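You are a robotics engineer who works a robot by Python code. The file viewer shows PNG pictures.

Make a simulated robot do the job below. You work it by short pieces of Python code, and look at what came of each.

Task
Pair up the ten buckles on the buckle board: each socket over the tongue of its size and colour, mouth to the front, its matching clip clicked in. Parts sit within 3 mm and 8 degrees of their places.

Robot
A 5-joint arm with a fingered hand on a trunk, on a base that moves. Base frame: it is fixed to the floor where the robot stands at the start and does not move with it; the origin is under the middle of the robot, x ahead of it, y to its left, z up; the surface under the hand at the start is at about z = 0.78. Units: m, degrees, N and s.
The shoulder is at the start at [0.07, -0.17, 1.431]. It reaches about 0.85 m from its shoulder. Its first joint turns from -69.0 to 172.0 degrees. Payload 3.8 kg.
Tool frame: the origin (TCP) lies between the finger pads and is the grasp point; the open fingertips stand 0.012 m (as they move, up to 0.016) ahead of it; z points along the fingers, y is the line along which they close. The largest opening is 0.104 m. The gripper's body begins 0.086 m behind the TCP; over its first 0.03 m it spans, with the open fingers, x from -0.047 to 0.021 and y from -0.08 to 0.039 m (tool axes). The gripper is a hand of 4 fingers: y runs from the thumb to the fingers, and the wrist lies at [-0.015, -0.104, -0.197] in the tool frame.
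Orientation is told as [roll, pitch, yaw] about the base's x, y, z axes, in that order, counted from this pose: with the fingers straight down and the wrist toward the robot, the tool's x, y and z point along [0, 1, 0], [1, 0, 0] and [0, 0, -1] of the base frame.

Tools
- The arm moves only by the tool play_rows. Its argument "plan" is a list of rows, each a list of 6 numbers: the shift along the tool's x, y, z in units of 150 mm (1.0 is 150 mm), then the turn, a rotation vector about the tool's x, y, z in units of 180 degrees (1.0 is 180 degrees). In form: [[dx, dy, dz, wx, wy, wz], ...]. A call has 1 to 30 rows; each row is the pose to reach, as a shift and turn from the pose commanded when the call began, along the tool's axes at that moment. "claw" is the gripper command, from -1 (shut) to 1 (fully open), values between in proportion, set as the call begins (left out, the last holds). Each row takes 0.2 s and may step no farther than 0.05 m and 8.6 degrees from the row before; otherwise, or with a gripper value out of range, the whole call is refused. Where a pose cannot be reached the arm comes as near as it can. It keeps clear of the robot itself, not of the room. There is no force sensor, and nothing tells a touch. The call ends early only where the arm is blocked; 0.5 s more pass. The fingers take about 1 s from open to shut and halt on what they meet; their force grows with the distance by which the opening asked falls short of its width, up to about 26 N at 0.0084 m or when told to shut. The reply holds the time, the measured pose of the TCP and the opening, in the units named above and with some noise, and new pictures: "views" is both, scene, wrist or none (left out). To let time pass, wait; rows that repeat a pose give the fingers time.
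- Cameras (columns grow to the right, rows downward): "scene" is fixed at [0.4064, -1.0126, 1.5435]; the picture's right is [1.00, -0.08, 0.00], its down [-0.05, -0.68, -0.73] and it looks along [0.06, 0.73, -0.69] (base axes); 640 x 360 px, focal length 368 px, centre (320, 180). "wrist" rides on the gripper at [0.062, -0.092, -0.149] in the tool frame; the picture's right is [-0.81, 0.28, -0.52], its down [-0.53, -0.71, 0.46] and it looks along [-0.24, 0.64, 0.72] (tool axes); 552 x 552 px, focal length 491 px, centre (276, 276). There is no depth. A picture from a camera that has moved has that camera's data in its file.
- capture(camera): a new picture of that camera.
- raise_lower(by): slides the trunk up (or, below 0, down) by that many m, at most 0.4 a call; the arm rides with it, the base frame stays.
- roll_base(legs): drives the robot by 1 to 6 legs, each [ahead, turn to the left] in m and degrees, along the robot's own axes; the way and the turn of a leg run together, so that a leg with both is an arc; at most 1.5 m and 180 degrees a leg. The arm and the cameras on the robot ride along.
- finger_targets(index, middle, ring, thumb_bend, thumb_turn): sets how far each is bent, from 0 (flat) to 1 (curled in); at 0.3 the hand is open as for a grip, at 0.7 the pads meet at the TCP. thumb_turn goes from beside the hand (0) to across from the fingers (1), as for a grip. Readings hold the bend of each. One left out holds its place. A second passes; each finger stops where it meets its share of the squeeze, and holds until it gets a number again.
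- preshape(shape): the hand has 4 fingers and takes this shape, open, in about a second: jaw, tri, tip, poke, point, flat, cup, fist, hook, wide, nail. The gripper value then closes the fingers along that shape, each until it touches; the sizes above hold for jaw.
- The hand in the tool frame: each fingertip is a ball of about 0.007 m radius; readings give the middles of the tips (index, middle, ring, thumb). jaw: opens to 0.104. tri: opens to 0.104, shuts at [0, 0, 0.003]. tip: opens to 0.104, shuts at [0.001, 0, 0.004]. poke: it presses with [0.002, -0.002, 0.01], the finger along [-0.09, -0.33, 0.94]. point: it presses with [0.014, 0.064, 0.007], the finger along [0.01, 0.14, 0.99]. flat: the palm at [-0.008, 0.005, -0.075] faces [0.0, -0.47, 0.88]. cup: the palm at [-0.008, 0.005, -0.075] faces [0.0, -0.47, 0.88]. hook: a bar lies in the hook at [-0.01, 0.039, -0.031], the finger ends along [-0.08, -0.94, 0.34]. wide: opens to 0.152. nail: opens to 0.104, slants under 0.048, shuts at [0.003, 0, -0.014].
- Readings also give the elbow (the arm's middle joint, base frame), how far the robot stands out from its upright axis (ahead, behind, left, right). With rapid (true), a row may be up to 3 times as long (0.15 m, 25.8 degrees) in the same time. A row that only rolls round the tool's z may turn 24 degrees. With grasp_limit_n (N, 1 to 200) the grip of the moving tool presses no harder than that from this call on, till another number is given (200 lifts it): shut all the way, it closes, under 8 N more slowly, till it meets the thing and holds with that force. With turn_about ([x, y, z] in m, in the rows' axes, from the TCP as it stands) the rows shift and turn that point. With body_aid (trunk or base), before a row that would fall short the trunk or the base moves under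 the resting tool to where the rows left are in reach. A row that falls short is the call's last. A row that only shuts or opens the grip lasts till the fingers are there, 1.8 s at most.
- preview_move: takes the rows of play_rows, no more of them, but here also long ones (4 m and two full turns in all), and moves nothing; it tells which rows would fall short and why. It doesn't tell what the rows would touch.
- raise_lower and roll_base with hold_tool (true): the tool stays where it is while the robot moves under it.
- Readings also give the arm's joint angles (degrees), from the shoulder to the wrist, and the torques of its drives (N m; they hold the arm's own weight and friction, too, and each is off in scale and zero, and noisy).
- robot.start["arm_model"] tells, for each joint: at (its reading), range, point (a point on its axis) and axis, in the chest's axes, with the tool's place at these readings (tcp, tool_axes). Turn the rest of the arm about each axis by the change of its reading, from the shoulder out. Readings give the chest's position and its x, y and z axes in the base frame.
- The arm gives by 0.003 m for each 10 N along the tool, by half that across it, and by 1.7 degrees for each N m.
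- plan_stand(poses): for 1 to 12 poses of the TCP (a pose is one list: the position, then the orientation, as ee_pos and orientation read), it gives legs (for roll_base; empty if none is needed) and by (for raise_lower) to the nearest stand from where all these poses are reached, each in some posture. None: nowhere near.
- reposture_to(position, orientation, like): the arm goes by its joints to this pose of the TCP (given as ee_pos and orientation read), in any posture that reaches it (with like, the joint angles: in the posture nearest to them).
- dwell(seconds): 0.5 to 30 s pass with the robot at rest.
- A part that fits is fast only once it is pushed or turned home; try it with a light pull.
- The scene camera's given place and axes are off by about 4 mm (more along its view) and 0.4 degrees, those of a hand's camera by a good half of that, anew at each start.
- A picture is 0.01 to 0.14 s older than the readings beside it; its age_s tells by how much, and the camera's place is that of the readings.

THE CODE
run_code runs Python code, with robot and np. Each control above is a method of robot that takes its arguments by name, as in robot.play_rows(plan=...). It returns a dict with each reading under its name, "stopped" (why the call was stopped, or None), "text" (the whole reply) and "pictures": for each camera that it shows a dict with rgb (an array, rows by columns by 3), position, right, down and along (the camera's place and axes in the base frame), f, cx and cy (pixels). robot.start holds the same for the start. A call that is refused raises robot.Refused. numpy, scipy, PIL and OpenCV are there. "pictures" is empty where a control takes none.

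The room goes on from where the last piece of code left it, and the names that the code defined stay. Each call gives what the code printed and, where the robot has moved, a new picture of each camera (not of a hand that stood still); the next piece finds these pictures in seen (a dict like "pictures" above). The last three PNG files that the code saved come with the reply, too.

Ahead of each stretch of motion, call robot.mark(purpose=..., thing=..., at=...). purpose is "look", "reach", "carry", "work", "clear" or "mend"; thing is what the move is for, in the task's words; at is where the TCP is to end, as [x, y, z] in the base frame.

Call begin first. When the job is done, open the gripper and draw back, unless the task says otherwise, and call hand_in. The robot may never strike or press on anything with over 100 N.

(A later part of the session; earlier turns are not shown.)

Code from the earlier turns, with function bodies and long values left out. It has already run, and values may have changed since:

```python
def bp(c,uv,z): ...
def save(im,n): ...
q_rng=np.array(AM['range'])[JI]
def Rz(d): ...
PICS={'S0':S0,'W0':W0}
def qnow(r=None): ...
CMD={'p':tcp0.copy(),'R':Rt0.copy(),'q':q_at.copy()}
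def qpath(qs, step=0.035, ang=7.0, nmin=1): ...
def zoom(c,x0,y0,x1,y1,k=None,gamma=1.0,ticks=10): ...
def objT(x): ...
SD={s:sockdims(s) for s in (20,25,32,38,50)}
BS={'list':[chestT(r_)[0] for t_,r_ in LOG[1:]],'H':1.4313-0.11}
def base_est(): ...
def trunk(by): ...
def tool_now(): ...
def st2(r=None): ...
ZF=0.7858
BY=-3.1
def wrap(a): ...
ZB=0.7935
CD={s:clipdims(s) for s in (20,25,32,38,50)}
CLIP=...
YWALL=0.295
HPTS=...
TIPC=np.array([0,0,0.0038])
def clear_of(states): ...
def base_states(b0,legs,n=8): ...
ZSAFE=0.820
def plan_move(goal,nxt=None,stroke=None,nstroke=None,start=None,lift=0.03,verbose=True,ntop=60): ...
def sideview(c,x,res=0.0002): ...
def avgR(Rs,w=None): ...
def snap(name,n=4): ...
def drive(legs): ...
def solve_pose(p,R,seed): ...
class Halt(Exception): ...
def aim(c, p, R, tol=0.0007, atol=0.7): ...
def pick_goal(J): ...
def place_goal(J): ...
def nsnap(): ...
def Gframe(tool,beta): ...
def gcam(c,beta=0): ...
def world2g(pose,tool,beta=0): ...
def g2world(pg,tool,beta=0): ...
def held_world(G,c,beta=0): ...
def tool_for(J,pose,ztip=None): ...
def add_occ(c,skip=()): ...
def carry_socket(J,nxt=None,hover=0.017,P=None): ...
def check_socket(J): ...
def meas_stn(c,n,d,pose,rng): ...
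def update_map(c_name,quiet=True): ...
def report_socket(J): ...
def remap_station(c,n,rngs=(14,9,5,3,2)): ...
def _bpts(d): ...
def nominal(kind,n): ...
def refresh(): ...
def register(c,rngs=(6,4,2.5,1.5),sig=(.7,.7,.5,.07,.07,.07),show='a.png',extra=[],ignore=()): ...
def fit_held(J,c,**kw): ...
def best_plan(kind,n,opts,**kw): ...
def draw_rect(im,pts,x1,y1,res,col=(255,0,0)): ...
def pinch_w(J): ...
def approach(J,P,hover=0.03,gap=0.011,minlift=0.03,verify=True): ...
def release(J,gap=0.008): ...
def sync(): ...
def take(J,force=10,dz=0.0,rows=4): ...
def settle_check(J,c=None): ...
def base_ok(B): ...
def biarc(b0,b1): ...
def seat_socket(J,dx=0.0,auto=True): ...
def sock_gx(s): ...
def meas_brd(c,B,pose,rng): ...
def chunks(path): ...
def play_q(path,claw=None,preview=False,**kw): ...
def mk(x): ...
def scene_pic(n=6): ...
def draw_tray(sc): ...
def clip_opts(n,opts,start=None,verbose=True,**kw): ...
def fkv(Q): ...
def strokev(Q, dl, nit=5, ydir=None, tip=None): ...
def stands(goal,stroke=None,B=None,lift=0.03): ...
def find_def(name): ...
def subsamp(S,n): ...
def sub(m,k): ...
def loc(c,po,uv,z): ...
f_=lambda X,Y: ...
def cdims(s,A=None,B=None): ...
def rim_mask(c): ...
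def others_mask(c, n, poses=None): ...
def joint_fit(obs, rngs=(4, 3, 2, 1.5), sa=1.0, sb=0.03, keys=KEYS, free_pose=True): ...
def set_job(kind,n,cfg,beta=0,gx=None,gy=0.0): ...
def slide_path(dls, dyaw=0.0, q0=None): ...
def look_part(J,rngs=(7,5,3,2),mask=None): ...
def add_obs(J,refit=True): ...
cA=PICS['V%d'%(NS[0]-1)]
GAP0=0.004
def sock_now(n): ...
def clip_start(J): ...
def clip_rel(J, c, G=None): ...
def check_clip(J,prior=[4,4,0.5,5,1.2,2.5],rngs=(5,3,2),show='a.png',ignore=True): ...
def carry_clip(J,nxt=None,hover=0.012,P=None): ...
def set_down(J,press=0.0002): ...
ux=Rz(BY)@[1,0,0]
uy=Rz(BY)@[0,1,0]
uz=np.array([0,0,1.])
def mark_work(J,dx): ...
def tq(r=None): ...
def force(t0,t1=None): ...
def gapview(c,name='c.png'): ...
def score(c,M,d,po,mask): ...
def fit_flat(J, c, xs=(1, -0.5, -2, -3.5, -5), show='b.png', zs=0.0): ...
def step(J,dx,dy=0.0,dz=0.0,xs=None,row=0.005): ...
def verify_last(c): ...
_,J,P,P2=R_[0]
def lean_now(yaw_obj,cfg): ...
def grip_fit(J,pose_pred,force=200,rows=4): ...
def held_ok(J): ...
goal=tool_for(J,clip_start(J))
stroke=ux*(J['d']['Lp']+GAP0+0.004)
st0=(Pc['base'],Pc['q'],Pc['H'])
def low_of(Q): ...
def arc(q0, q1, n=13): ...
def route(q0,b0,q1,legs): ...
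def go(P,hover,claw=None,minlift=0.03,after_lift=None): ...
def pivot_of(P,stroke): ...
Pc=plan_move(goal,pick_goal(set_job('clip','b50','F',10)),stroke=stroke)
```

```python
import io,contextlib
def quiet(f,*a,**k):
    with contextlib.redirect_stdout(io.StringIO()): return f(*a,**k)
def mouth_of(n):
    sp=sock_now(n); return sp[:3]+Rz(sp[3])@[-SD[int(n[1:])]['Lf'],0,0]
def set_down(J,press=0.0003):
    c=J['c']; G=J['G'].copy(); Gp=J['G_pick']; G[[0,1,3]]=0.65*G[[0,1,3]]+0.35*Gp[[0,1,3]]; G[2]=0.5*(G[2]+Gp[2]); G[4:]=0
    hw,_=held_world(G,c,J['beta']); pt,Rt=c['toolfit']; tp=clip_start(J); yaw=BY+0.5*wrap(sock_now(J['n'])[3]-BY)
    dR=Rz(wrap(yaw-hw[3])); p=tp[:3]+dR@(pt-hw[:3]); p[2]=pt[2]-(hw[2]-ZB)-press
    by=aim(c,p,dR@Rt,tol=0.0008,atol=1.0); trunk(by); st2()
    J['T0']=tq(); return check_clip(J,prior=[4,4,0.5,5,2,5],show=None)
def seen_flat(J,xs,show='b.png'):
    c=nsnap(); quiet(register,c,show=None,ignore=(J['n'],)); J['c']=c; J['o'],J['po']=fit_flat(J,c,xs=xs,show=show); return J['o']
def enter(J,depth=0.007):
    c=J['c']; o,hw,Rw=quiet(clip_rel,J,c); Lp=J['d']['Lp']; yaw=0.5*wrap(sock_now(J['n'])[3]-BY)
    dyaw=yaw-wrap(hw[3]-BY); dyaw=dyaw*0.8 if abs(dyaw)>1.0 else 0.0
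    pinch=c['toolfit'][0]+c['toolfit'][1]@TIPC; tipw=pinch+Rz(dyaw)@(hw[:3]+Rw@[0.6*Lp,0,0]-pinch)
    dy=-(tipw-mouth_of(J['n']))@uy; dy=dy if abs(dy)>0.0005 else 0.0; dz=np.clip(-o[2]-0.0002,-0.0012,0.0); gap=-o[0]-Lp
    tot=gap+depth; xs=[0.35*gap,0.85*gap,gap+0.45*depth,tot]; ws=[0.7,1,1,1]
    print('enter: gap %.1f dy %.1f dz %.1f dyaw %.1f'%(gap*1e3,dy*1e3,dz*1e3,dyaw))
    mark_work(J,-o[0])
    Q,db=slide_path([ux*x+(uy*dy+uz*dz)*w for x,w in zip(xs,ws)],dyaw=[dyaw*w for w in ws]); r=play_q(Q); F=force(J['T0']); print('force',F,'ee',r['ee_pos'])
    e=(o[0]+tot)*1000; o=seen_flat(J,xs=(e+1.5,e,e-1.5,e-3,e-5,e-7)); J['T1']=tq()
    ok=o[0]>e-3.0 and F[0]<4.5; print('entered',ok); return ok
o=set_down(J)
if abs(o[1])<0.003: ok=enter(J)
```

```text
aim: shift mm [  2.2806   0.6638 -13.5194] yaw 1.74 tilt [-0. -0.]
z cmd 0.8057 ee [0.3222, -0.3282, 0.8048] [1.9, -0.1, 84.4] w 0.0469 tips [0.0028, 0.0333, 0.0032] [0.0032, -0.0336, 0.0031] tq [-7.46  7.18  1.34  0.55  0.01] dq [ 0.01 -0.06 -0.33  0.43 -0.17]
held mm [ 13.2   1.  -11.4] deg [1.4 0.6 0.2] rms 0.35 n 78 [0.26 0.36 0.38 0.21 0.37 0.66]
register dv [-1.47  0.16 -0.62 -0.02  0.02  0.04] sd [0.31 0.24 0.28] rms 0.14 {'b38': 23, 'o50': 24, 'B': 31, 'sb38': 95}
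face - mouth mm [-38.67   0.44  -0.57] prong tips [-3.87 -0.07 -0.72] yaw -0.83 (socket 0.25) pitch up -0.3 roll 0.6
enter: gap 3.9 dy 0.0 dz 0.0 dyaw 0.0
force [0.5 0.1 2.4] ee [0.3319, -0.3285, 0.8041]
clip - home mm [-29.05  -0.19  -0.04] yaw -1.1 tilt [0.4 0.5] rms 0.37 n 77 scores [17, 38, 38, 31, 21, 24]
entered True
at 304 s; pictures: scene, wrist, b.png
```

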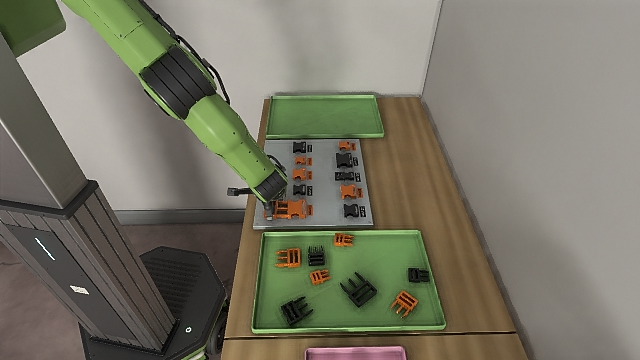

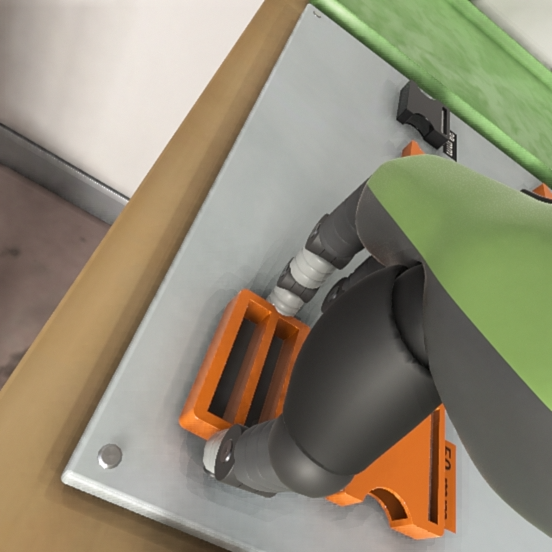

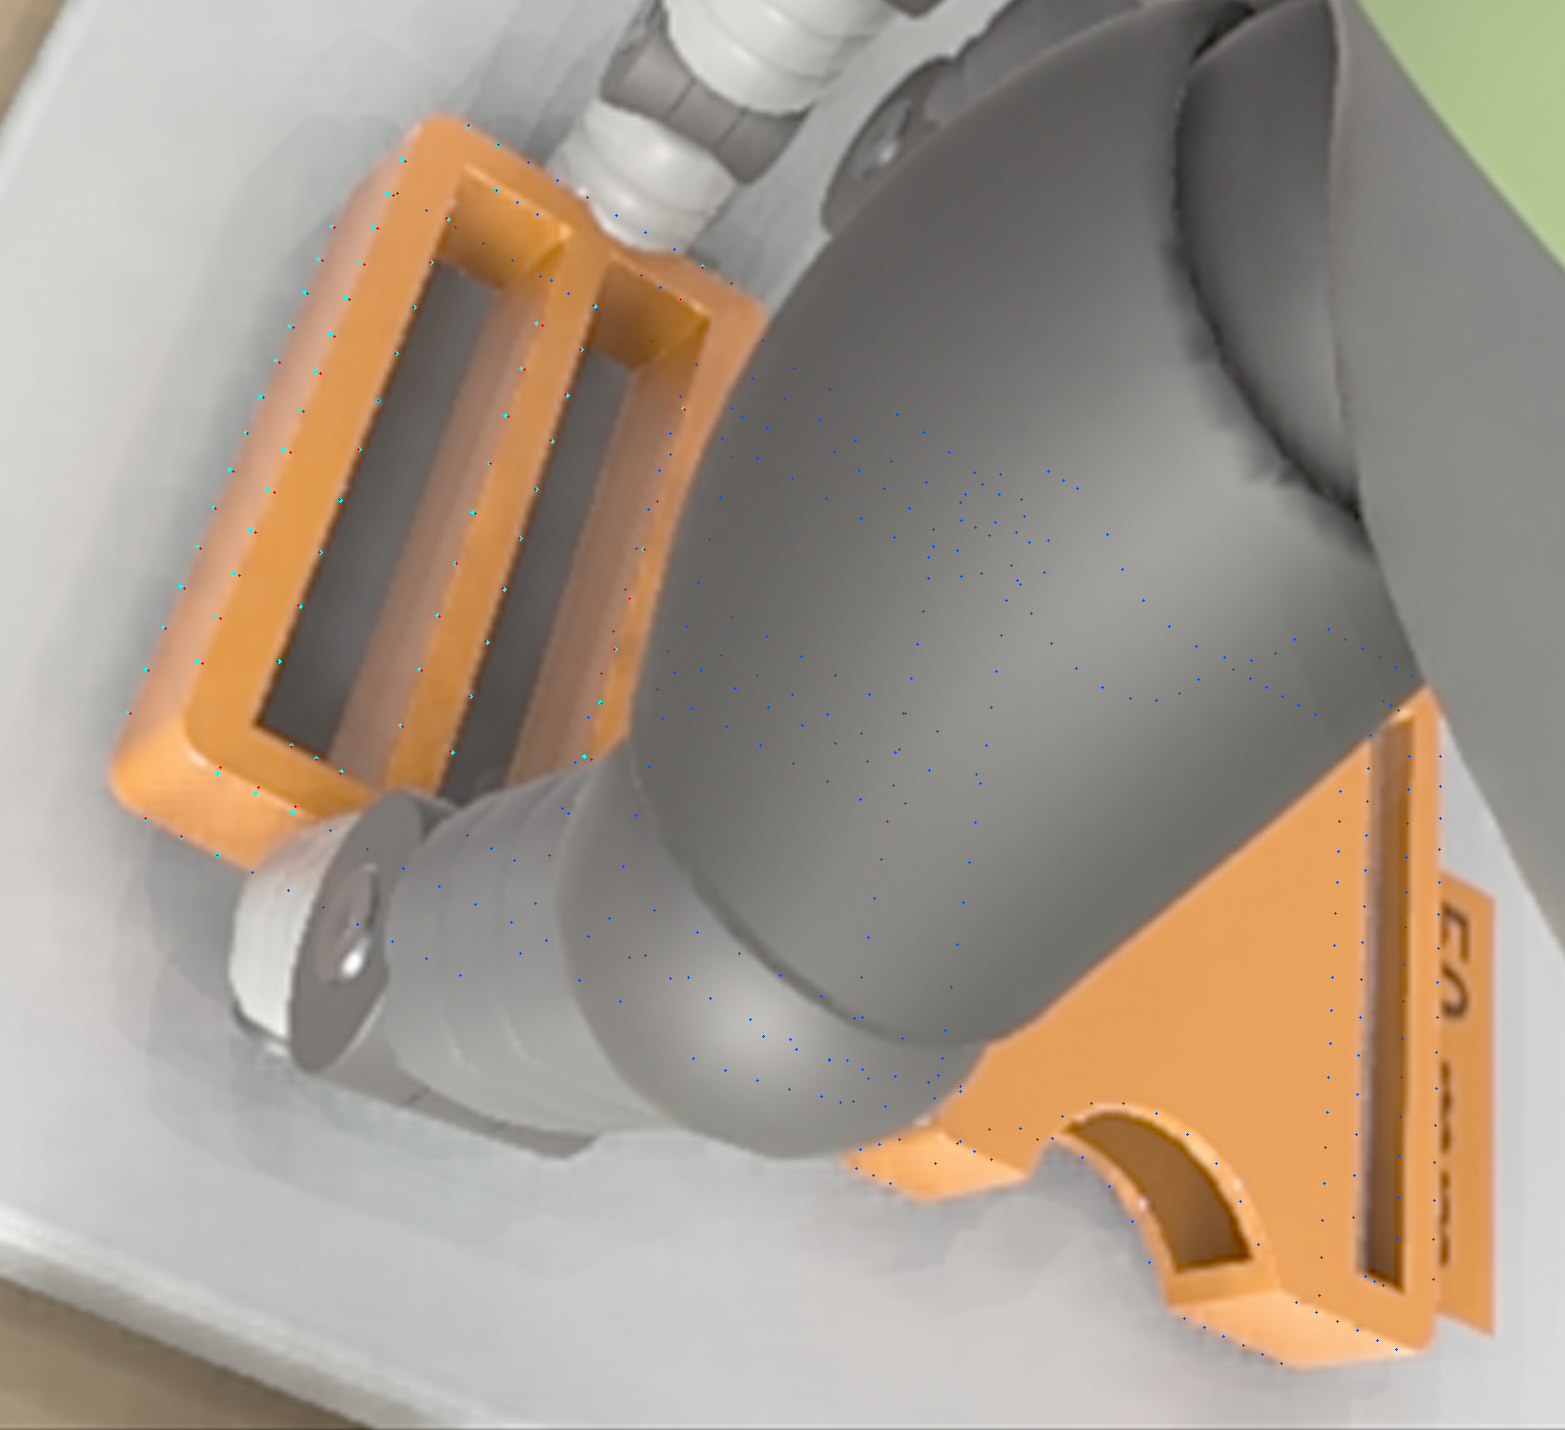

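```python
def press(J,over=0.012):
    o=J['o']/1000; L=0.0007-o[0]; n=max(2,int(np.ceil((L-0.003)/0.0075)))
    xs=list((L-0.003)*(np.arange(1,n+1)-0.35)/(n-0.35))+[L+0.002,L+0.002+(over-0.002)*0.45,L+0.002+(over-0.002)*0.8,L+over]
    dy=-o[1]*0.7 if abs(o[1])>0.0006 else 0.0
    Q,db=slide_path([ux*x+uy*dy*min(1,x/L) for x in xs]); r=play_q(Q); J['F']=force(0.5*(J['T0']+J['T1'])); print('pressed: force',J['F'],'pivot %.1f'%db[-1],'ee',r['ee_pos'],'tips',r['fingertips'][0],r['fingertips'][3])
    return seen_flat(J,xs=(1,-0.5,-2,-3.5,-5,-7,-10))
def tug(J,extra=0.0):
    d=0.0005*J['F'][0]+0.0063+extra; mark_work(J,-d); n=int(np.ceil(d/0.0052))
    Q,db=slide_path([-ux*d*(i+1)/n for i in range(n)]); r=play_q(Q); J['Fp']=force(0.5*(J['T0']+J['T1'])); print('pulled %.1f: force'%(d*1e3),J['Fp'],'ee',r['ee_pos'])
    o=seen_flat(J,xs=(1,-0.5,-2,-3.5,-5,-7,-9)); return o[0]>-1.5 and J['Fp'][0]<-1.5
def let_go(J,back=None):
    d=back or 0.0005*abs(J['Fp'][0])+0.0052; mark_work(J,d)
    Q,db=slide_path([ux*d*0.55,ux*d]); r=play_q(Q); print('eased: force',force(0.5*(J['T0']+J['T1'])))
    release(J); globals()['JP']=J; o=seen_flat(J,xs=(1,-0.5,-2,-3.5,-5)); return o
o=press(J)
```

```text
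pressed: force [18.6  0.7  1. ] pivot -4.5 ee [0.365, -0.3308, 0.8055] tips [0.0042, 0.0324, 0.0039] [0.0057, -0.0326, 0.0024]
clip - home mm [ 1.16  0.5  -0.09] yaw -0.2 tilt [0.7 0.1] rms 0.38 n 85 scores [44, 44, 27, 34, 33, 24, 30]
at 306 s; pictures: scene, wrist, b.png
```

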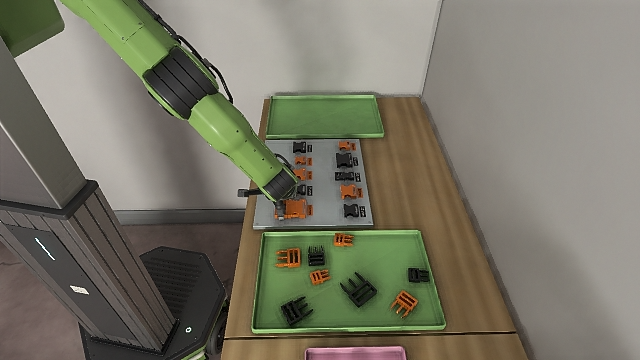

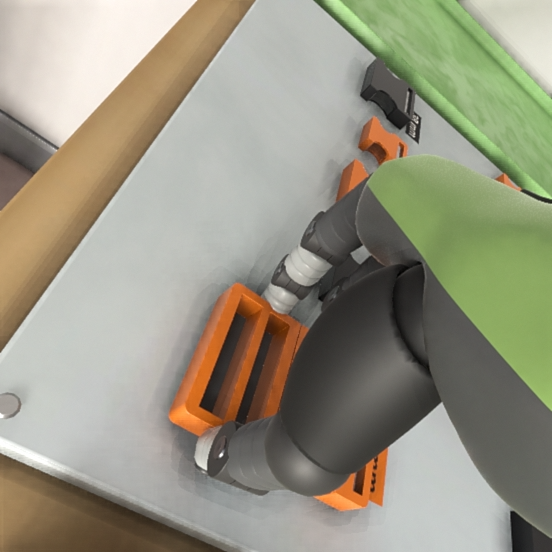

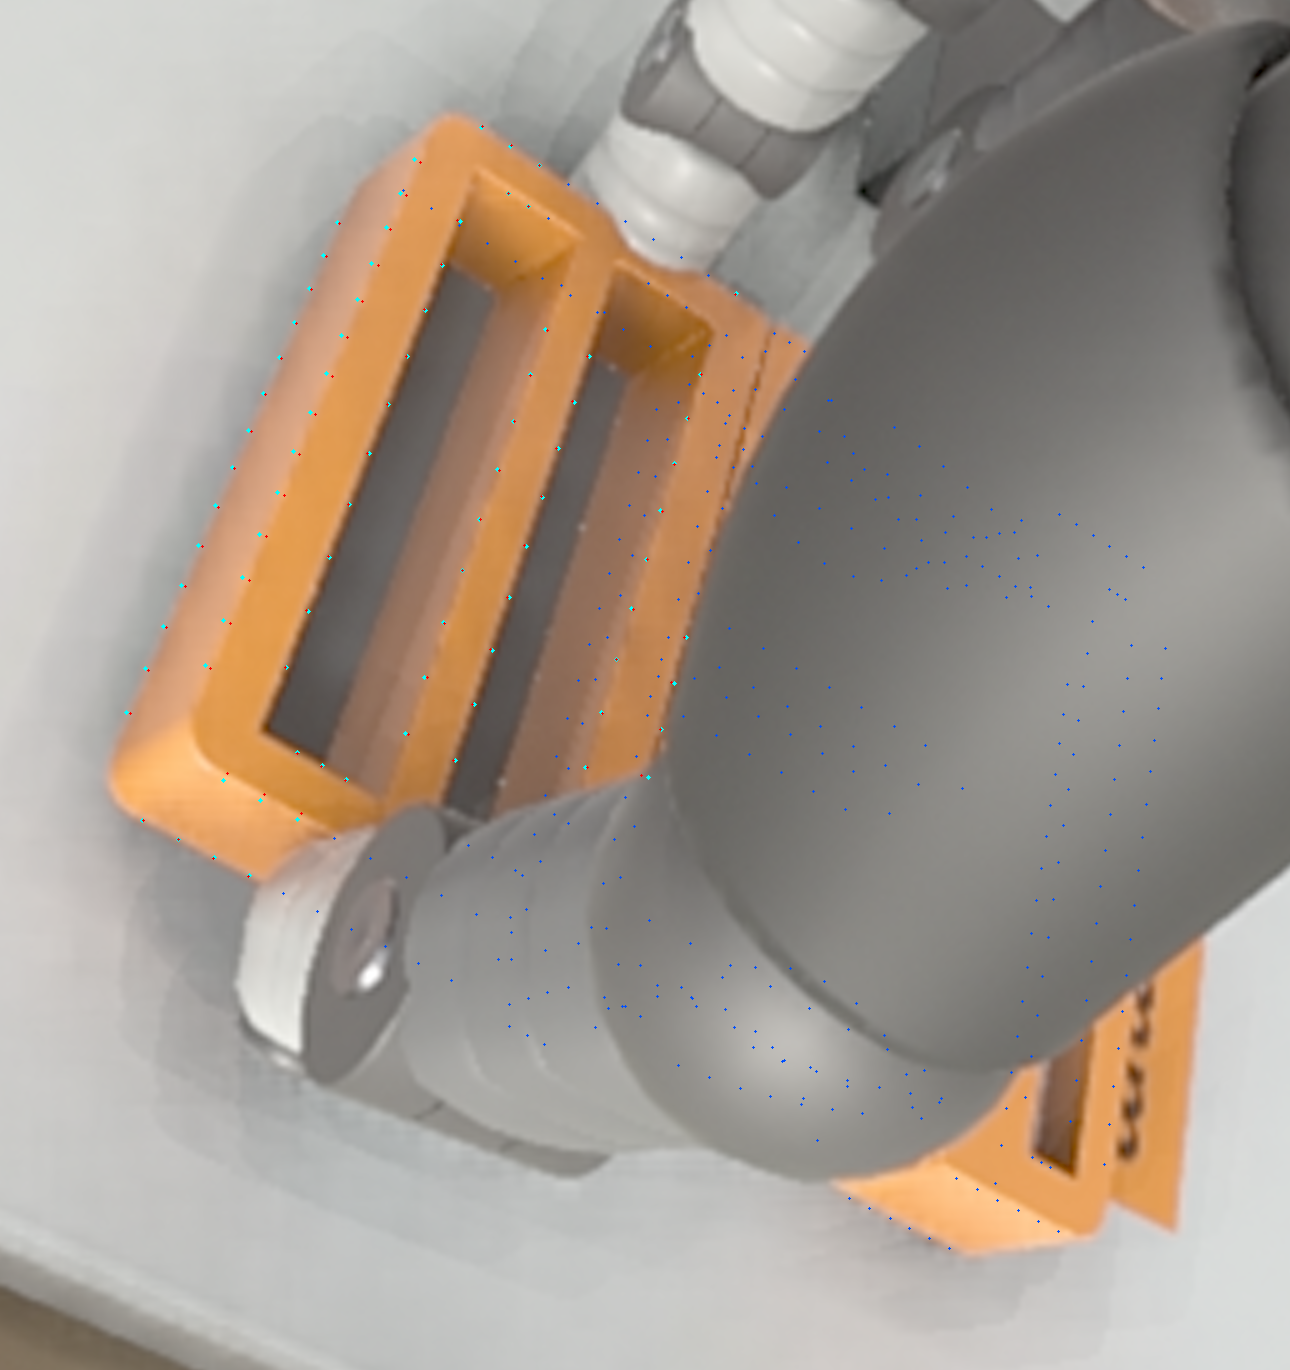

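```python
def tug(J,d=0.0143):
    mark_work(J,-d); n=int(np.ceil(d/0.0052))
    Q,db=slide_path([-ux*d*(i+1)/n for i in range(n)]); r=play_q(Q); J['Fp']=force(0.5*(J['T0']+J['T1'])); print('pulled %.1f: force'%(d*1e3),J['Fp'],'ee',r['ee_pos'])
    o=seen_flat(J,xs=(1,-0.5,-2,-3.5,-5,-7,-9),show='a.png'); return o[0]>-1.5 and J['Fp'][0]<-1.5
ok=tug(J); print(ok)
if ok: let_go(J)
```

```text
pulled 14.3: force [ 0.5 -0.1 -1.7] ee [0.3593, -0.3309, 0.8041]
clip - home mm [ 0.52 -0.18 -0.19] yaw 0.0 tilt [ 0.3 -0.6] rms 0.40 n 74 scores [36, 36, 19, 27, 27, 20, 27]
False
at 307 s; pictures: scene, wrist, a.png
```

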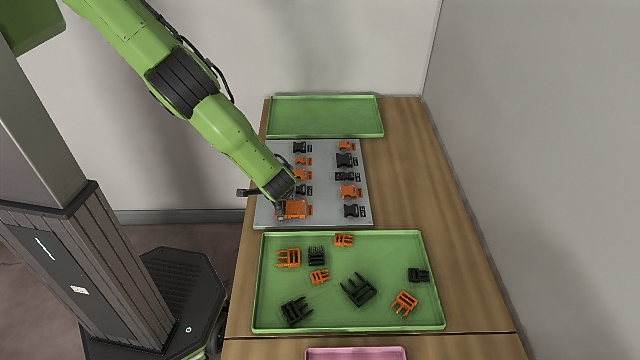

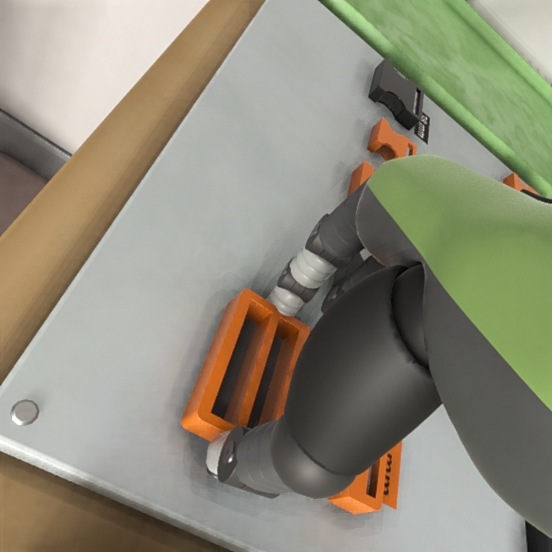

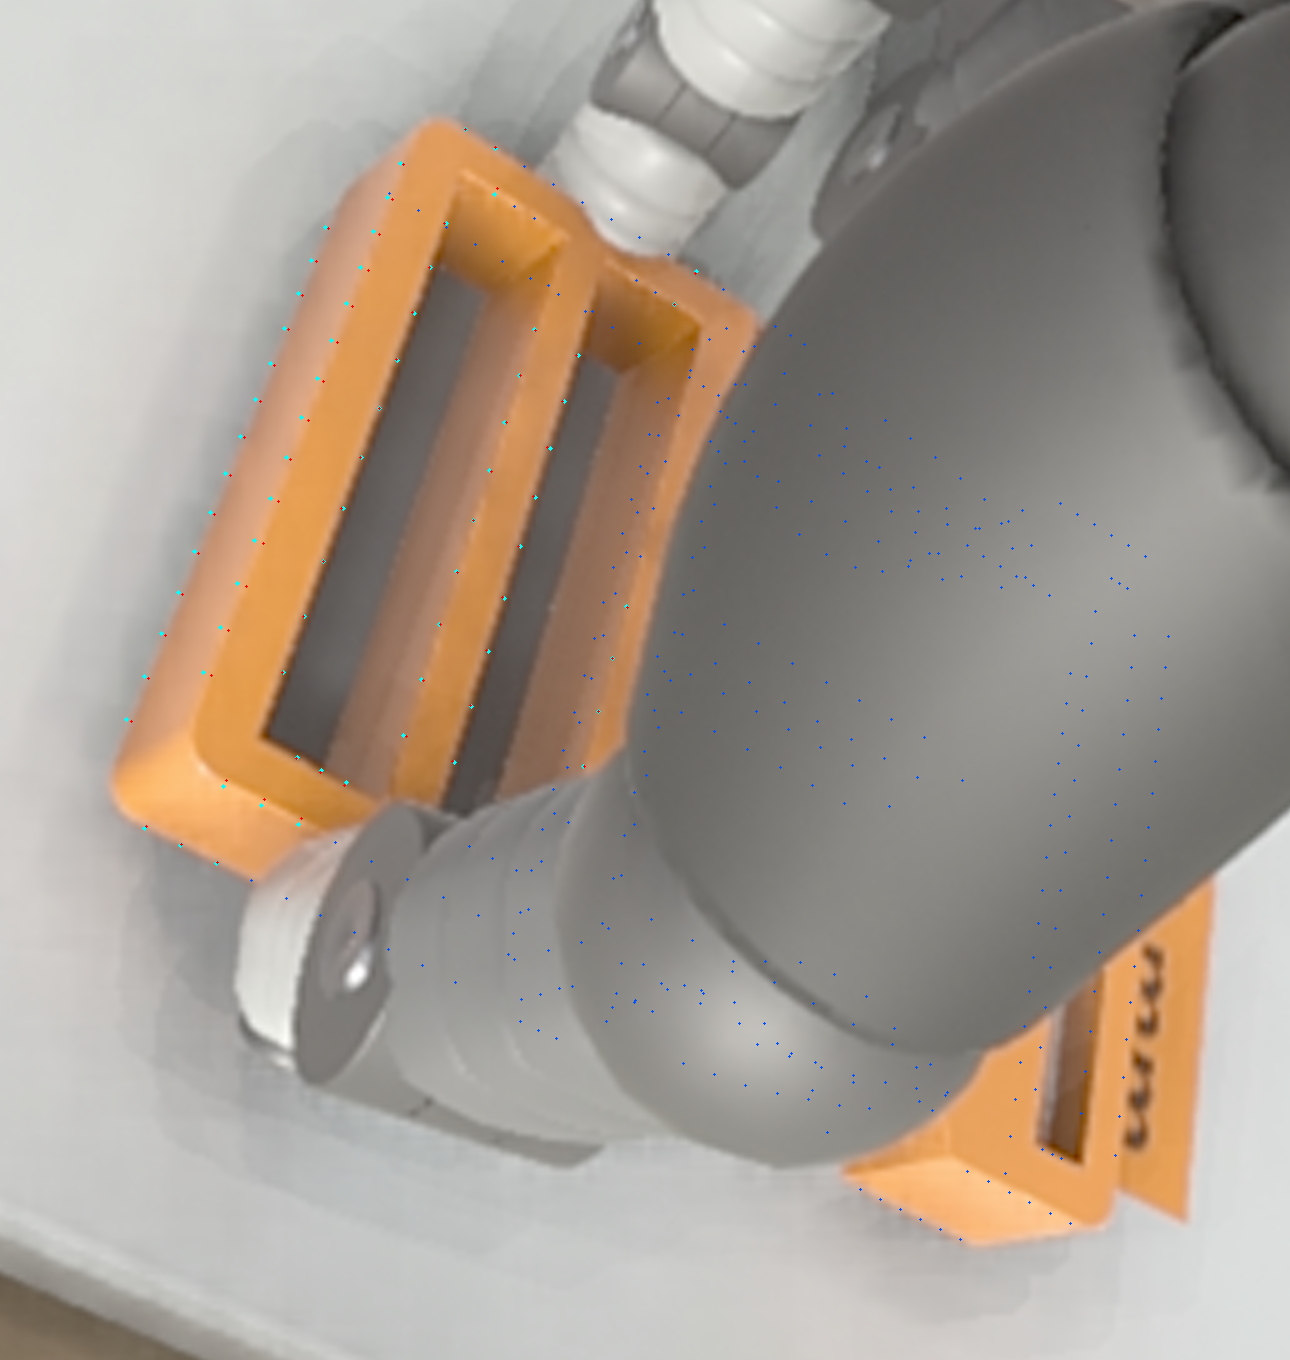

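```python
ok=tug(J,0.0035); print(ok)
if ok: let_go(J)
```

```text
pulled 3.5: force [-3.2 -0.  -2.6] ee [0.3567, -0.3305, 0.8046]
clip - home mm [-0.64 -0.18 -0.1 ] yaw 0.1 tilt [ 0.3 -0.7] rms 0.36 n 75 scores [37, 37, 37, 13, 25, 22, 26]
True
eased: force [ 4.1 -0.7  2.1]
z cmd 0.8057 ee [0.3617, -0.3317, 0.8039] [-2.4, 0.0, 84.4] w 0.0677 tips [0.0, 0.0412, 0.0047] [0.0006, -0.0405, 0.0027] tq [-6.1   8.21  0.38  0.63  0.  ] dq [-0.04 -0.11 -0.27  0.31 -0.09]
clip - home mm [ 0.61 -0.24 -0.25] yaw 0.0 tilt [ 0.1 -0.7] rms 0.35 n 99 scores [53, 53, 29, 35, 35]
at 309 s; pictures: scene, wrist, a.png, b.png
```

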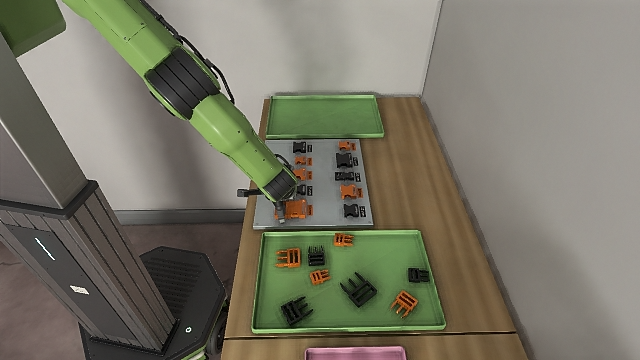

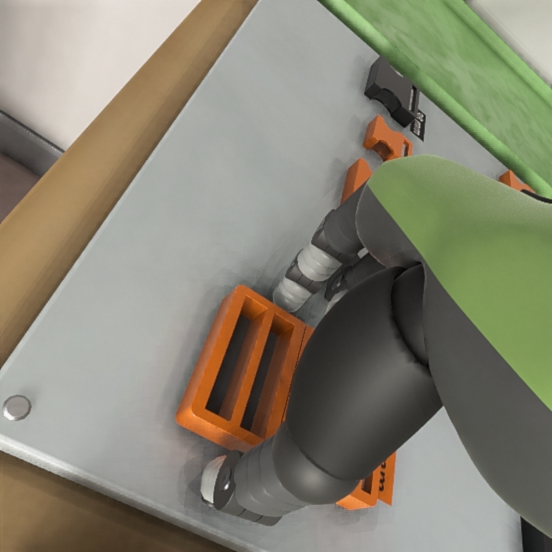

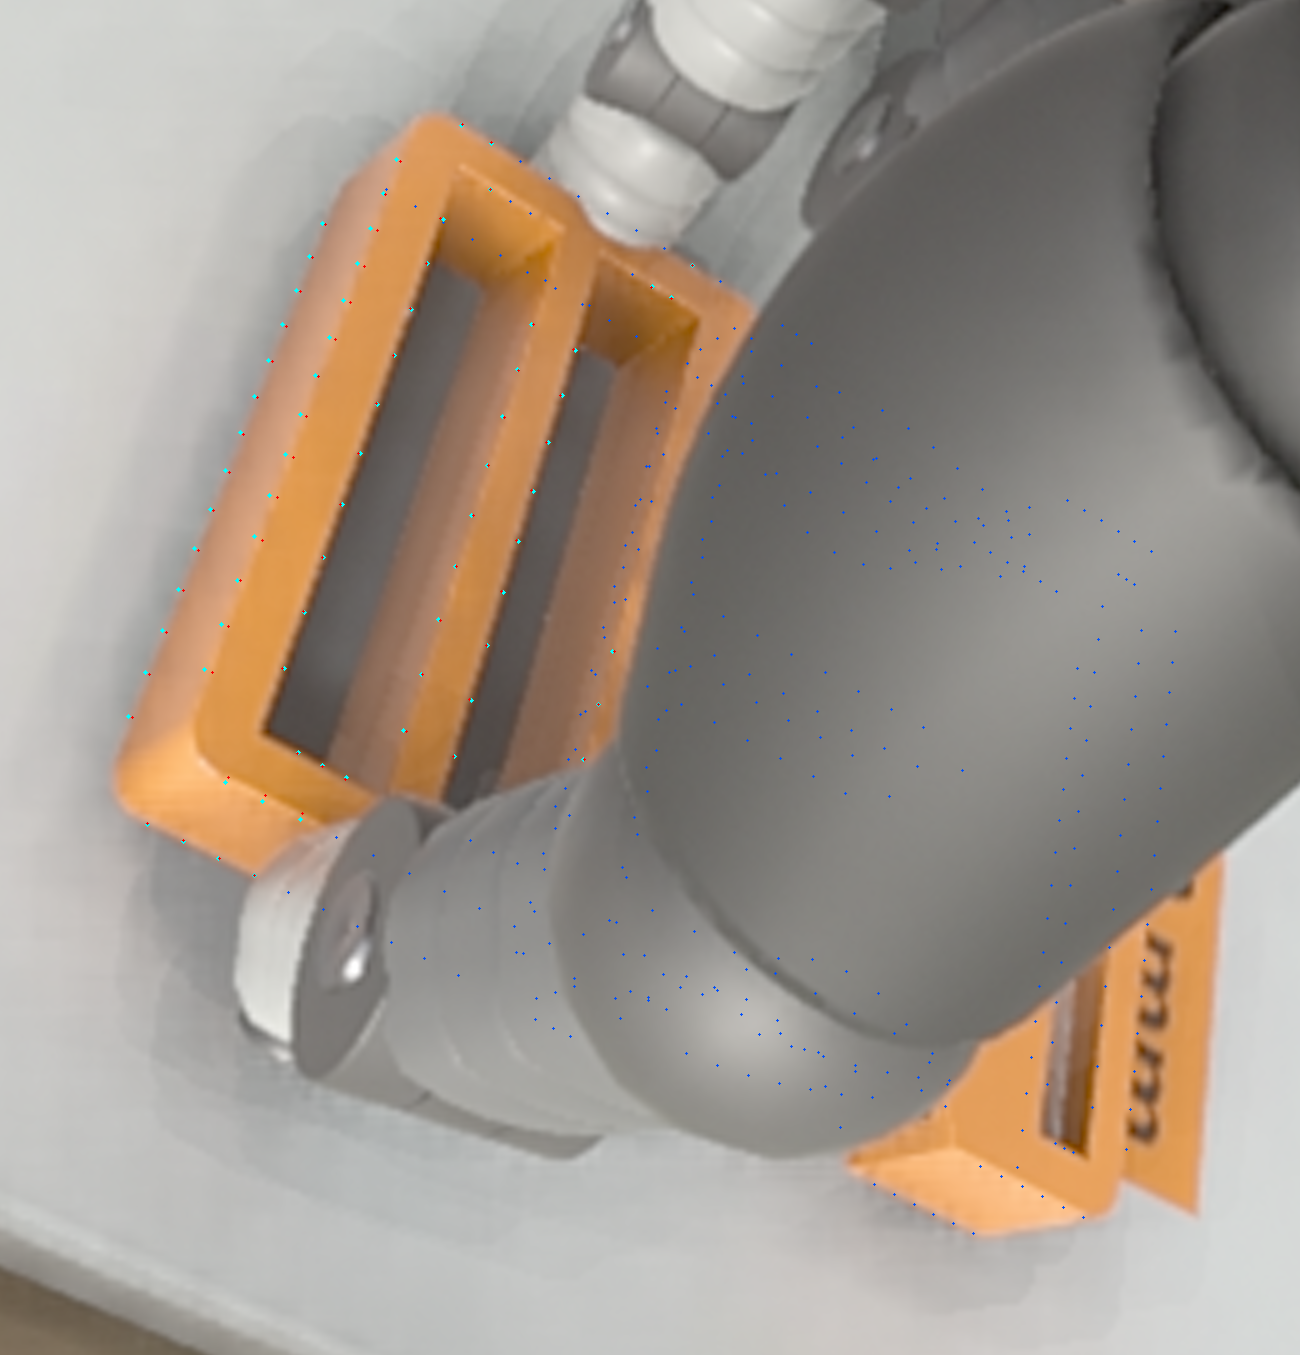

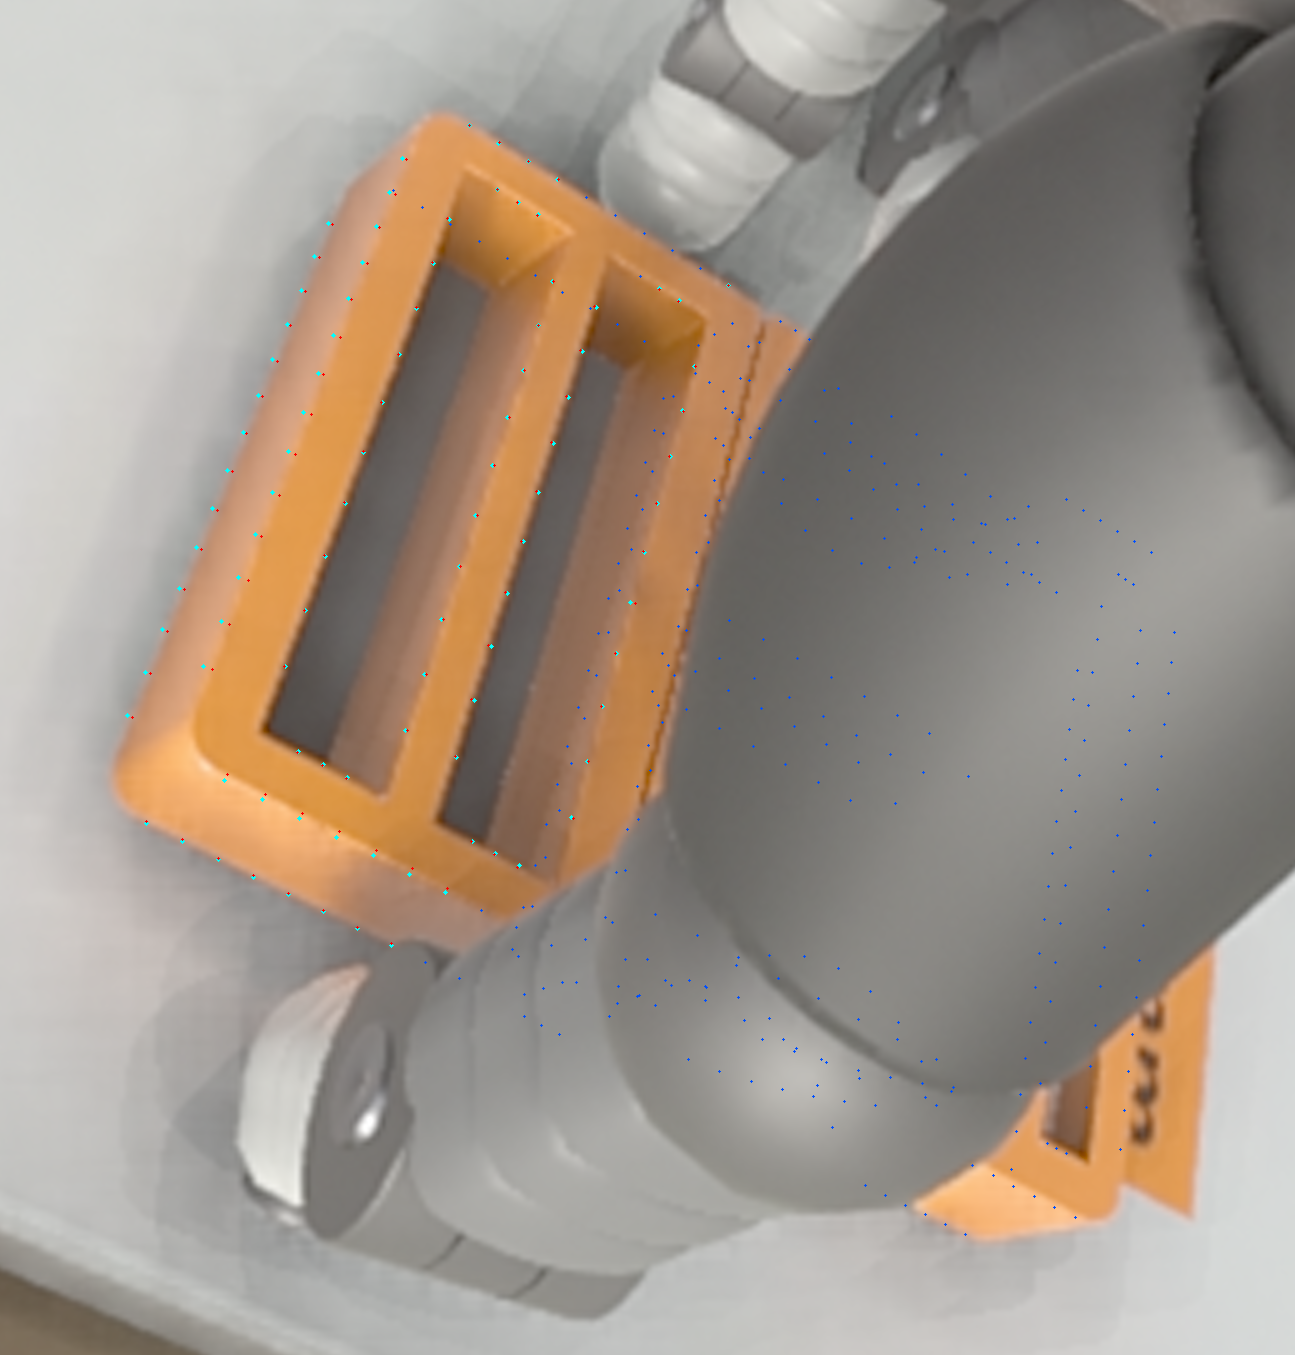

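```python
DBMAX=6.0; ALL=[]
for n,opts in [('b50',[('F',0),('F',10),('F',20)]),('o32',[('N',10),('N',20),('N',30)]),('b25',[('N',-20),('N',-30)]),('o38',[('N',0),('N',-15),('F',10),('F',20)]),('b38',[('N',-20),('N',-30)])]:
    for t_ in clip_opts(n,opts): ALL.append(t_); print('      pivot %.1f'%pivot_of(t_[3],ux*(t_[1]['d']['Lp']+0.006)),t_[1]['beta'])
```

```text
b50 F 0 total 13.5 | legs [[-0.03, -17.5]] base [-0.18 -0.29 56.97] q [-51.  73.  33.  43.  92.] H 1.23/1.42 base | legs [[0.18, -2.5]] base [-0.08 -0.15 54.47] q [  11.   25.   63. -103.  137.] H 1.39/1.42
b50 F 10 total 16.1 | legs [[-0.08, -17.5]] base [-0.2  -0.33 56.97] q [-51.  79.  28.  56. 104.] H 1.16/1.42 base | legs [[0.15, 5.0]] base [-0.12 -0.21 61.97] q [  11.   29.   65. -104.  145.] H 1.36/1.39
b50 F 20 total 19.7 | legs [[-0.09, -37.5], [0.22, 1.73]] base [-0.05 -0.2  38.7 ] q [-53.  80.  38.  65.  96.] H 1.18/1.42 base | legs [[-0.04, 32.5]] base [-0.07 -0.24 71.2 ] q [  -2.   29.   78. -107.  164.] H 1.37/1.41
      pivot -3.3 0
      pivot -2.5 10
      pivot 1.6 20
o32 N 10 total 15.3 | legs [[-0.08, -50.0], [0.09, -2.09]] base [-0.14 -0.29 22.38] q [ 48.  34.  16. -37.  54.] H 1.28/1.42 base | legs [[0.0, 35.0]] base [-0.14 -0.29 57.38] q [-56.  99. 107.   8.  81.] H 1.23/1.32
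o32 N 20 total 15.0 | legs [[-0.01, -30.0], [0.2, 4.27]] base [-0.03 -0.13 48.75] q [-57.  69.  39.   9. 161.] H 1.25/1.42 base | legs [[-0.14, 0.0]] base [-0.12 -0.23 48.75] q [-56. 105. 104.  24.  85.] H 1.20/1.29
o32 N 30 total 14.0 | legs [[-0.08, -27.5], [0.16, 1.88]] base [-0.1  -0.22 48.85] q [-48.  72.  47.   0. 163.] H 1.24/1.42 base | legs [] base [-0.1  -0.22 48.85] q [-57. 105. 101.  34.  90.] H 1.19/1.29
      pivot -4.4 30
      pivot -4.9 20
      pivot -4.7 10
b25 N -20 total 16.9 | legs [[-0.09, -40.0], [0.22, 1.28]] base [-0.04 -0.21 35.75] q [-49.  98.  43.  61.  51.] H 1.09/1.42 base | legs [[-0.15, 2.5]] base [-0.16 -0.3  38.25] q [-42. 119. 131. -23.  71.] H 1.11/1.15
b25 N -30 total 15.0 | legs [[-0.09, -37.5], [0.22, 1.73]] base [-0.05 -0.2  38.7 ] q [-44.  87.  45.  51.  37.] H 1.14/1.42 base | legs [] base [-0.05 -0.2  38.7 ] q [-53.  53. 131. -28.  -2.] H 1.26/1.30
      pivot -1.7 -30
      pivot 2.2 -20
o38 N 0 total 12.6 | legs [[0.0, -37.5]] base [-0.17 -0.27 36.97] q [  1.  31.  69. -91. 120.] H 1.39/1.43 base | legs [[0.15, 30.0]] base [-0.08 -0.15 66.97] q [-61.  64.  63.  40.  47.] H 1.34/1.43
o38 N -15 total 11.8 | legs [[-0.03, -30.0]] base [-0.18 -0.29 44.47] q [ 24.  31.  19. -75. 108.] H 1.44/1.48 base | legs [[0.15, 17.5]] base [-0.1  -0.17 61.97] q [-53.  61.  72.  22.  33.] H 1.36/1.48
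o38 F 10 total 13.9 | legs [[-0.06, 10.0]] base [-0.18 -0.33 84.47] q [-63.  51.  29.  76.  51.] H 1.29/1.42 base | legs [[0.1, -32.5]] base [-0.14 -0.23 51.97] q [   8.   32.   70. -102.  137.] H 1.34/1.38
o38 F 20 total 16.4 | legs [[-0.08, -30.0]] base [-0.21 -0.33 44.47] q [-62. 104.  61.  69.  74.] H 1.16/1.42 base | legs [[0.02, 17.5]] base [-0.2  -0.32 61.97] q [  12.   38.   68. -103.  146.] H 1.30/1.34
      pivot -6.0 -15
      pivot -6.0 0
      pivot -4.4 10
      pivot -5.7 20
b38 N -20 total 12.1 | legs [[-0.05, 0.0], [-0.01, -10.41]] base [-0.19 -0.32 64.06] q [-63.  60.  28.  83.   5.] H 1.25/1.42 base | legs [] base [-0.19 -0.32 64.06] q [-49. 124. 120. -31.  94.] H 1.13/1.30
b38 N -30 total 12.4 | legs [[-0.05, 0.0], [-0.01, -10.41]] base [-0.19 -0.32 64.06] q [-55.  54.  20.  86.  -3.] H 1.26/1.42 base | legs [] base [-0.19 -0.32 64.06] q [-51. 128. 126. -46.  92.] H 1.12/1.32
      pivot -3.1 -20
      pivot -2.1 -30
at 309 s; pictures: none, as the robot has not moved
```

```python
c=PICS['V71']
for z in (0.801,0.803): print(z,bp(c,np.array([(338.3,30),(369,55.5),(400,80.8)]),z))
t,R=objT(CLIP['b38']); d=CD[38]
for gx in (-0.42,-0.33): print(t+R@[gx*d['Lb'],-d['W']/2,0],t+R@[gx*d['Lb'],-d['W']/2-0.0085,0])
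save(zoom(c,300,0,440,140,k=8,gamma=0.8)[0],'a.png')
```

```text
0.801 [[ 0.4068 -0.666   0.801 ]
 [ 0.3734 -0.6645  0.801 ]
 [ 0.3383 -0.6636  0.801 ]]
0.803 [[ 0.4075 -0.6612  0.803 ]
 [ 0.3745 -0.6597  0.803 ]
 [ 0.3398 -0.6589  0.803 ]]
[ 0.3877 -0.6498  0.7858] [ 0.3914 -0.6575  0.7858]
[ 0.3901 -0.6486  0.7858] [ 0.3939 -0.6563  0.7858]
at 309 s; pictures: a.png
```

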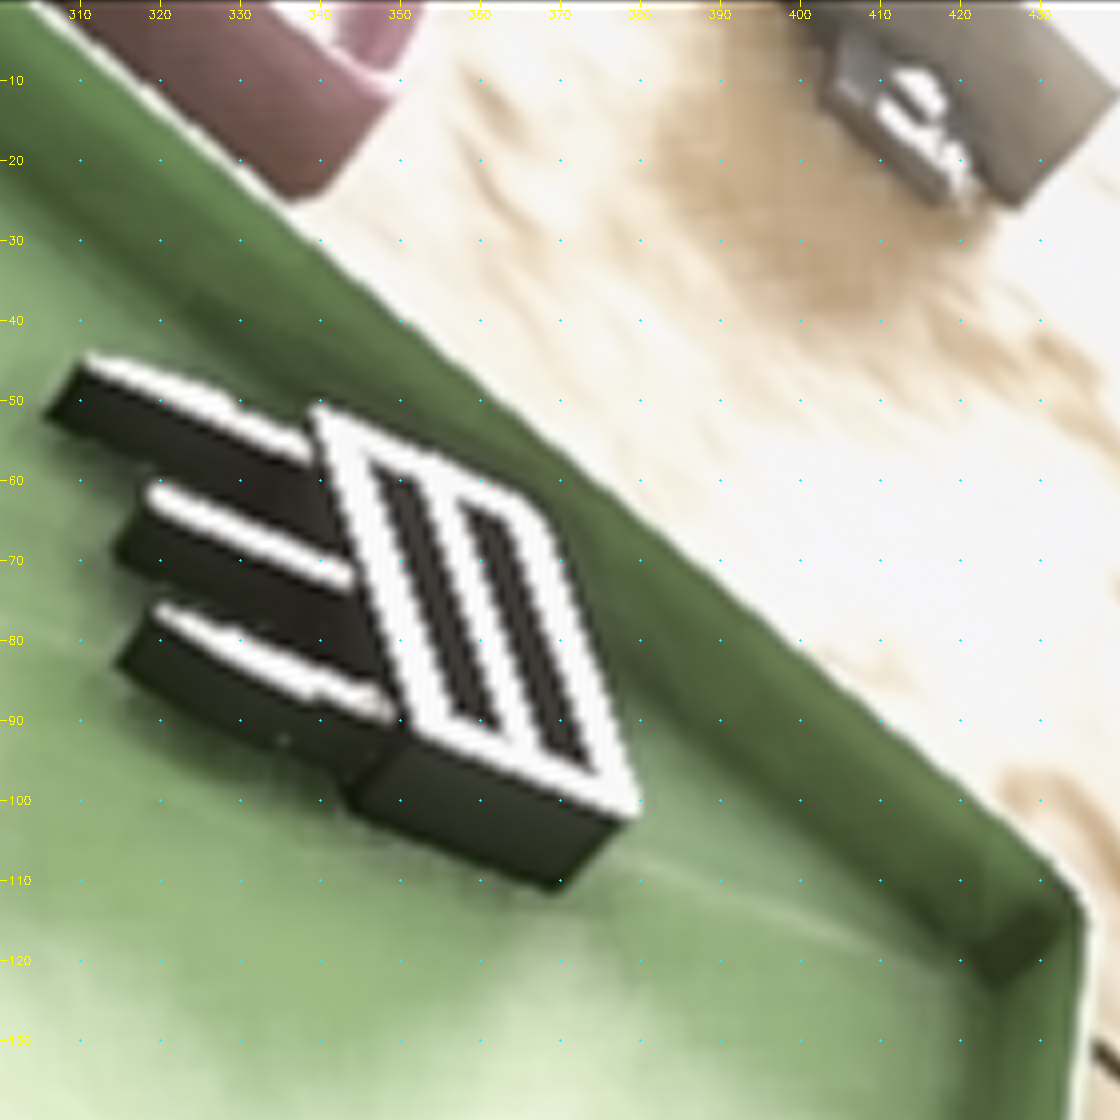

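```python
print('foot',bp(c,np.array([(301,21),(320,36),(390,95),(410,111.5)]),ZF))
s_=scene_pic(10)
im,_=zoom(s_,245,285,345,345,k=12,gamma=0.7); save(im,'a.png')
for z in (0.799,0.801,0.803):
    a=bp(cA,np.array([(240,178),(215,211)]),z); b=bp(PICS['V71'],np.array([(20,79.6),(140.7,159.3)]),z)
    print(z,'left rim from V75',np.polyval(np.polyfit(a[:,0],a[:,1],1),0.667),'from V71',np.polyval(np.polyfit(b[:,0],b[:,1],1),0.667))
```

```text
foot [[ 0.4358 -0.6703  0.7858]
 [ 0.4157 -0.6701  0.7858]
 [ 0.336  -0.6636  0.7858]
 [ 0.312  -0.6622  0.7858]]
0.799 left rim from V75 -0.4251945737184753 from V71 -0.42709512806672645
0.801 left rim from V75 -0.4251799630462535 from V71 -0.425131966290472
0.803 left rim from V75 -0.4251653523740314 from V71 -0.42316880451421823
at 309 s; pictures: a.png
```

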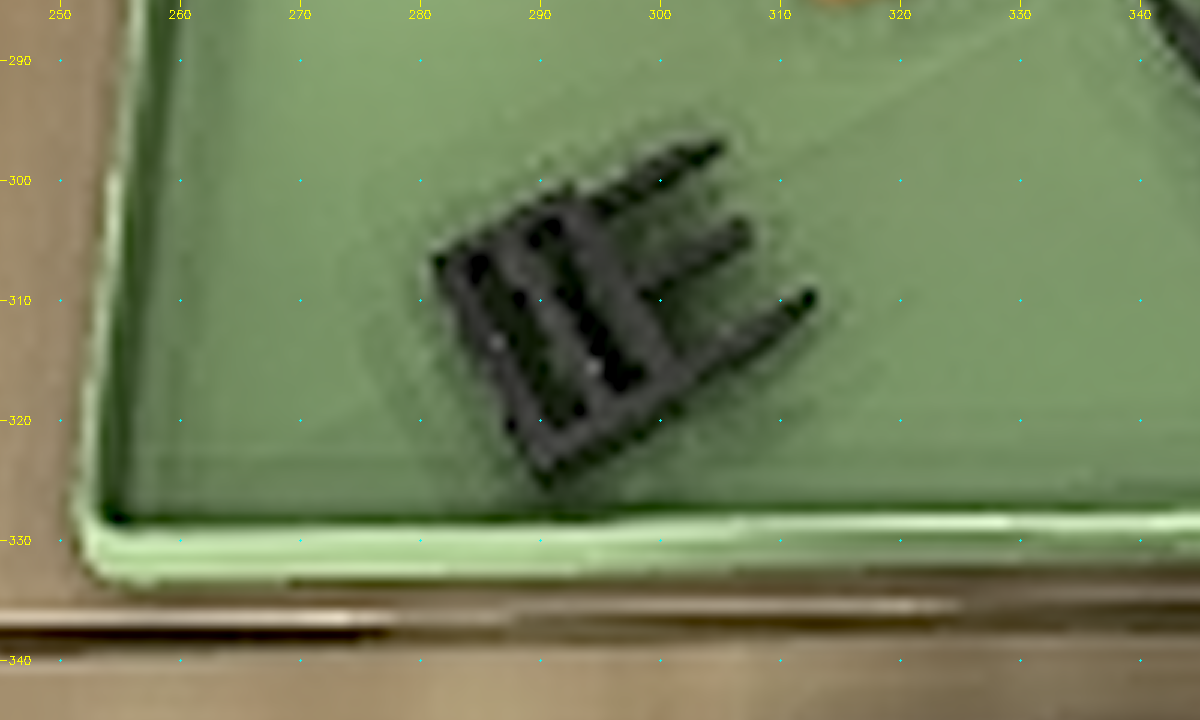

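```python
ZR=0.801; RL=np.polyfit(*bp(PICS['V71'],np.array([(20,79.6),(140.7,159.3),(190,192),(260.8,239.7)]),ZR)[:,:2].T,1)
R_=clip_opts('b38',[('N',-20),('N',-15),('N',-25)],gx=-0.37*CD[38]['Lb'])
for tot,Jx,Px,P2 in R_:
    yh=Px['goal'][1][:,1]; Q2,db,e=strokev(Px['q'][None],((0.007*yh-0.0075*uz)@Rz(Px['base'][2]))[None],nit=10)
    print(Jx['beta'],'scoop pivot',db,e,np.round(Q2-Px['q'],1),'stroke pivot',pivot_of(P2,ux*0.035))
```

```text
b38 N -20 total 12.1 | legs [[-0.05, 0.0], [-0.01, -10.41]] base [-0.19 -0.32 64.06] q [-63.  60.  27.  83.   6.] H 1.25/1.42 base | legs [] base [-0.19 -0.32 64.06] q [-49. 124. 120. -31.  94.] H 1.14/1.30
b38 N -15 total 12.9 | legs [[-0.08, -40.0]] base [-0.21 -0.33 34.47] q [-62. 100.  56.  69.  22.] H 1.17/1.42 base | legs [[0.02, 32.5]] base [-0.2  -0.31 66.97] q [-50. 113. 112. -21.  89.] H 1.17/1.22
b38 N -25 total 12.1 | legs [[-0.05, 0.0], [-0.01, -10.41]] base [-0.19 -0.32 64.06] q [-59.  57.  24.  84.   1.] H 1.26/1.42 base | legs [] base [-0.19 -0.32 64.06] q [-50. 126. 123. -38.  93.] H 1.13/1.31
-20 scoop pivot [0.9463] [0.] [[-0.8  0.3  2.9 -2.4  0.6]] stroke pivot -2.943633081401297
-25 scoop pivot [1.363] [0.] [[-1.2  0.4  3.4 -2.7  0.8]] stroke pivot -2.600227869511547
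-15 scoop pivot [-0.9142] [0.] [[ 0.4 -0.7  2.2 -2.4 -0.9]] stroke pivot 0.04251712787888702
at 309 s; pictures: none, as the robot has not moved
```

```python
_,J,P,P2=[t_ for t_ in R_ if t_[1]['beta']==-20][0]
c=approach(J,P,minlift=0.03,gap=0.012)
```

```text
register dv [ 0.01  0.1  -1.08 -0.04  0.02  0.04] sd [0.11 0.2  0.25] rms 0.12 {'b38': 19, 'o50': 10, 'B': 88, 'sb38': 93, 'so20': 64}
clip - home mm [ 0.42 -0.37 -0.18] yaw 0.1 tilt [0.  0.3] rms 0.30 n 120 scores [69, 70, 36, 42, 42]
CHECK orange 50 mm clip socket off [9910.45    3.06    0.  ] deg 115.4 rms nan n 0
base [-0.1846 -0.323  63.9782] miss [ 0.0009 -0.0029 -0.0853]
z cmd 0.8265 ee [0.3776, -0.6287, 0.8253] [-20.0, 0.1, 116.0] w 0.0573 tips [0.0005, 0.036, 0.0032] [-0.001, -0.0368, 0.0035] tq [-8.7   8.02 -2.    0.59 -0.01] dq [ 0.1  -0.02 -0.16  0.02  0.06]
fit [ 0.3895 -0.6228  0.7858 26.0491] moved mm [0.4064 0.8403] deg -0.1 rms 0.33 n 155 [0.0384 0.0435 0.1198]
at 317 s; pictures: scene, wrist, c.png, a.png
```

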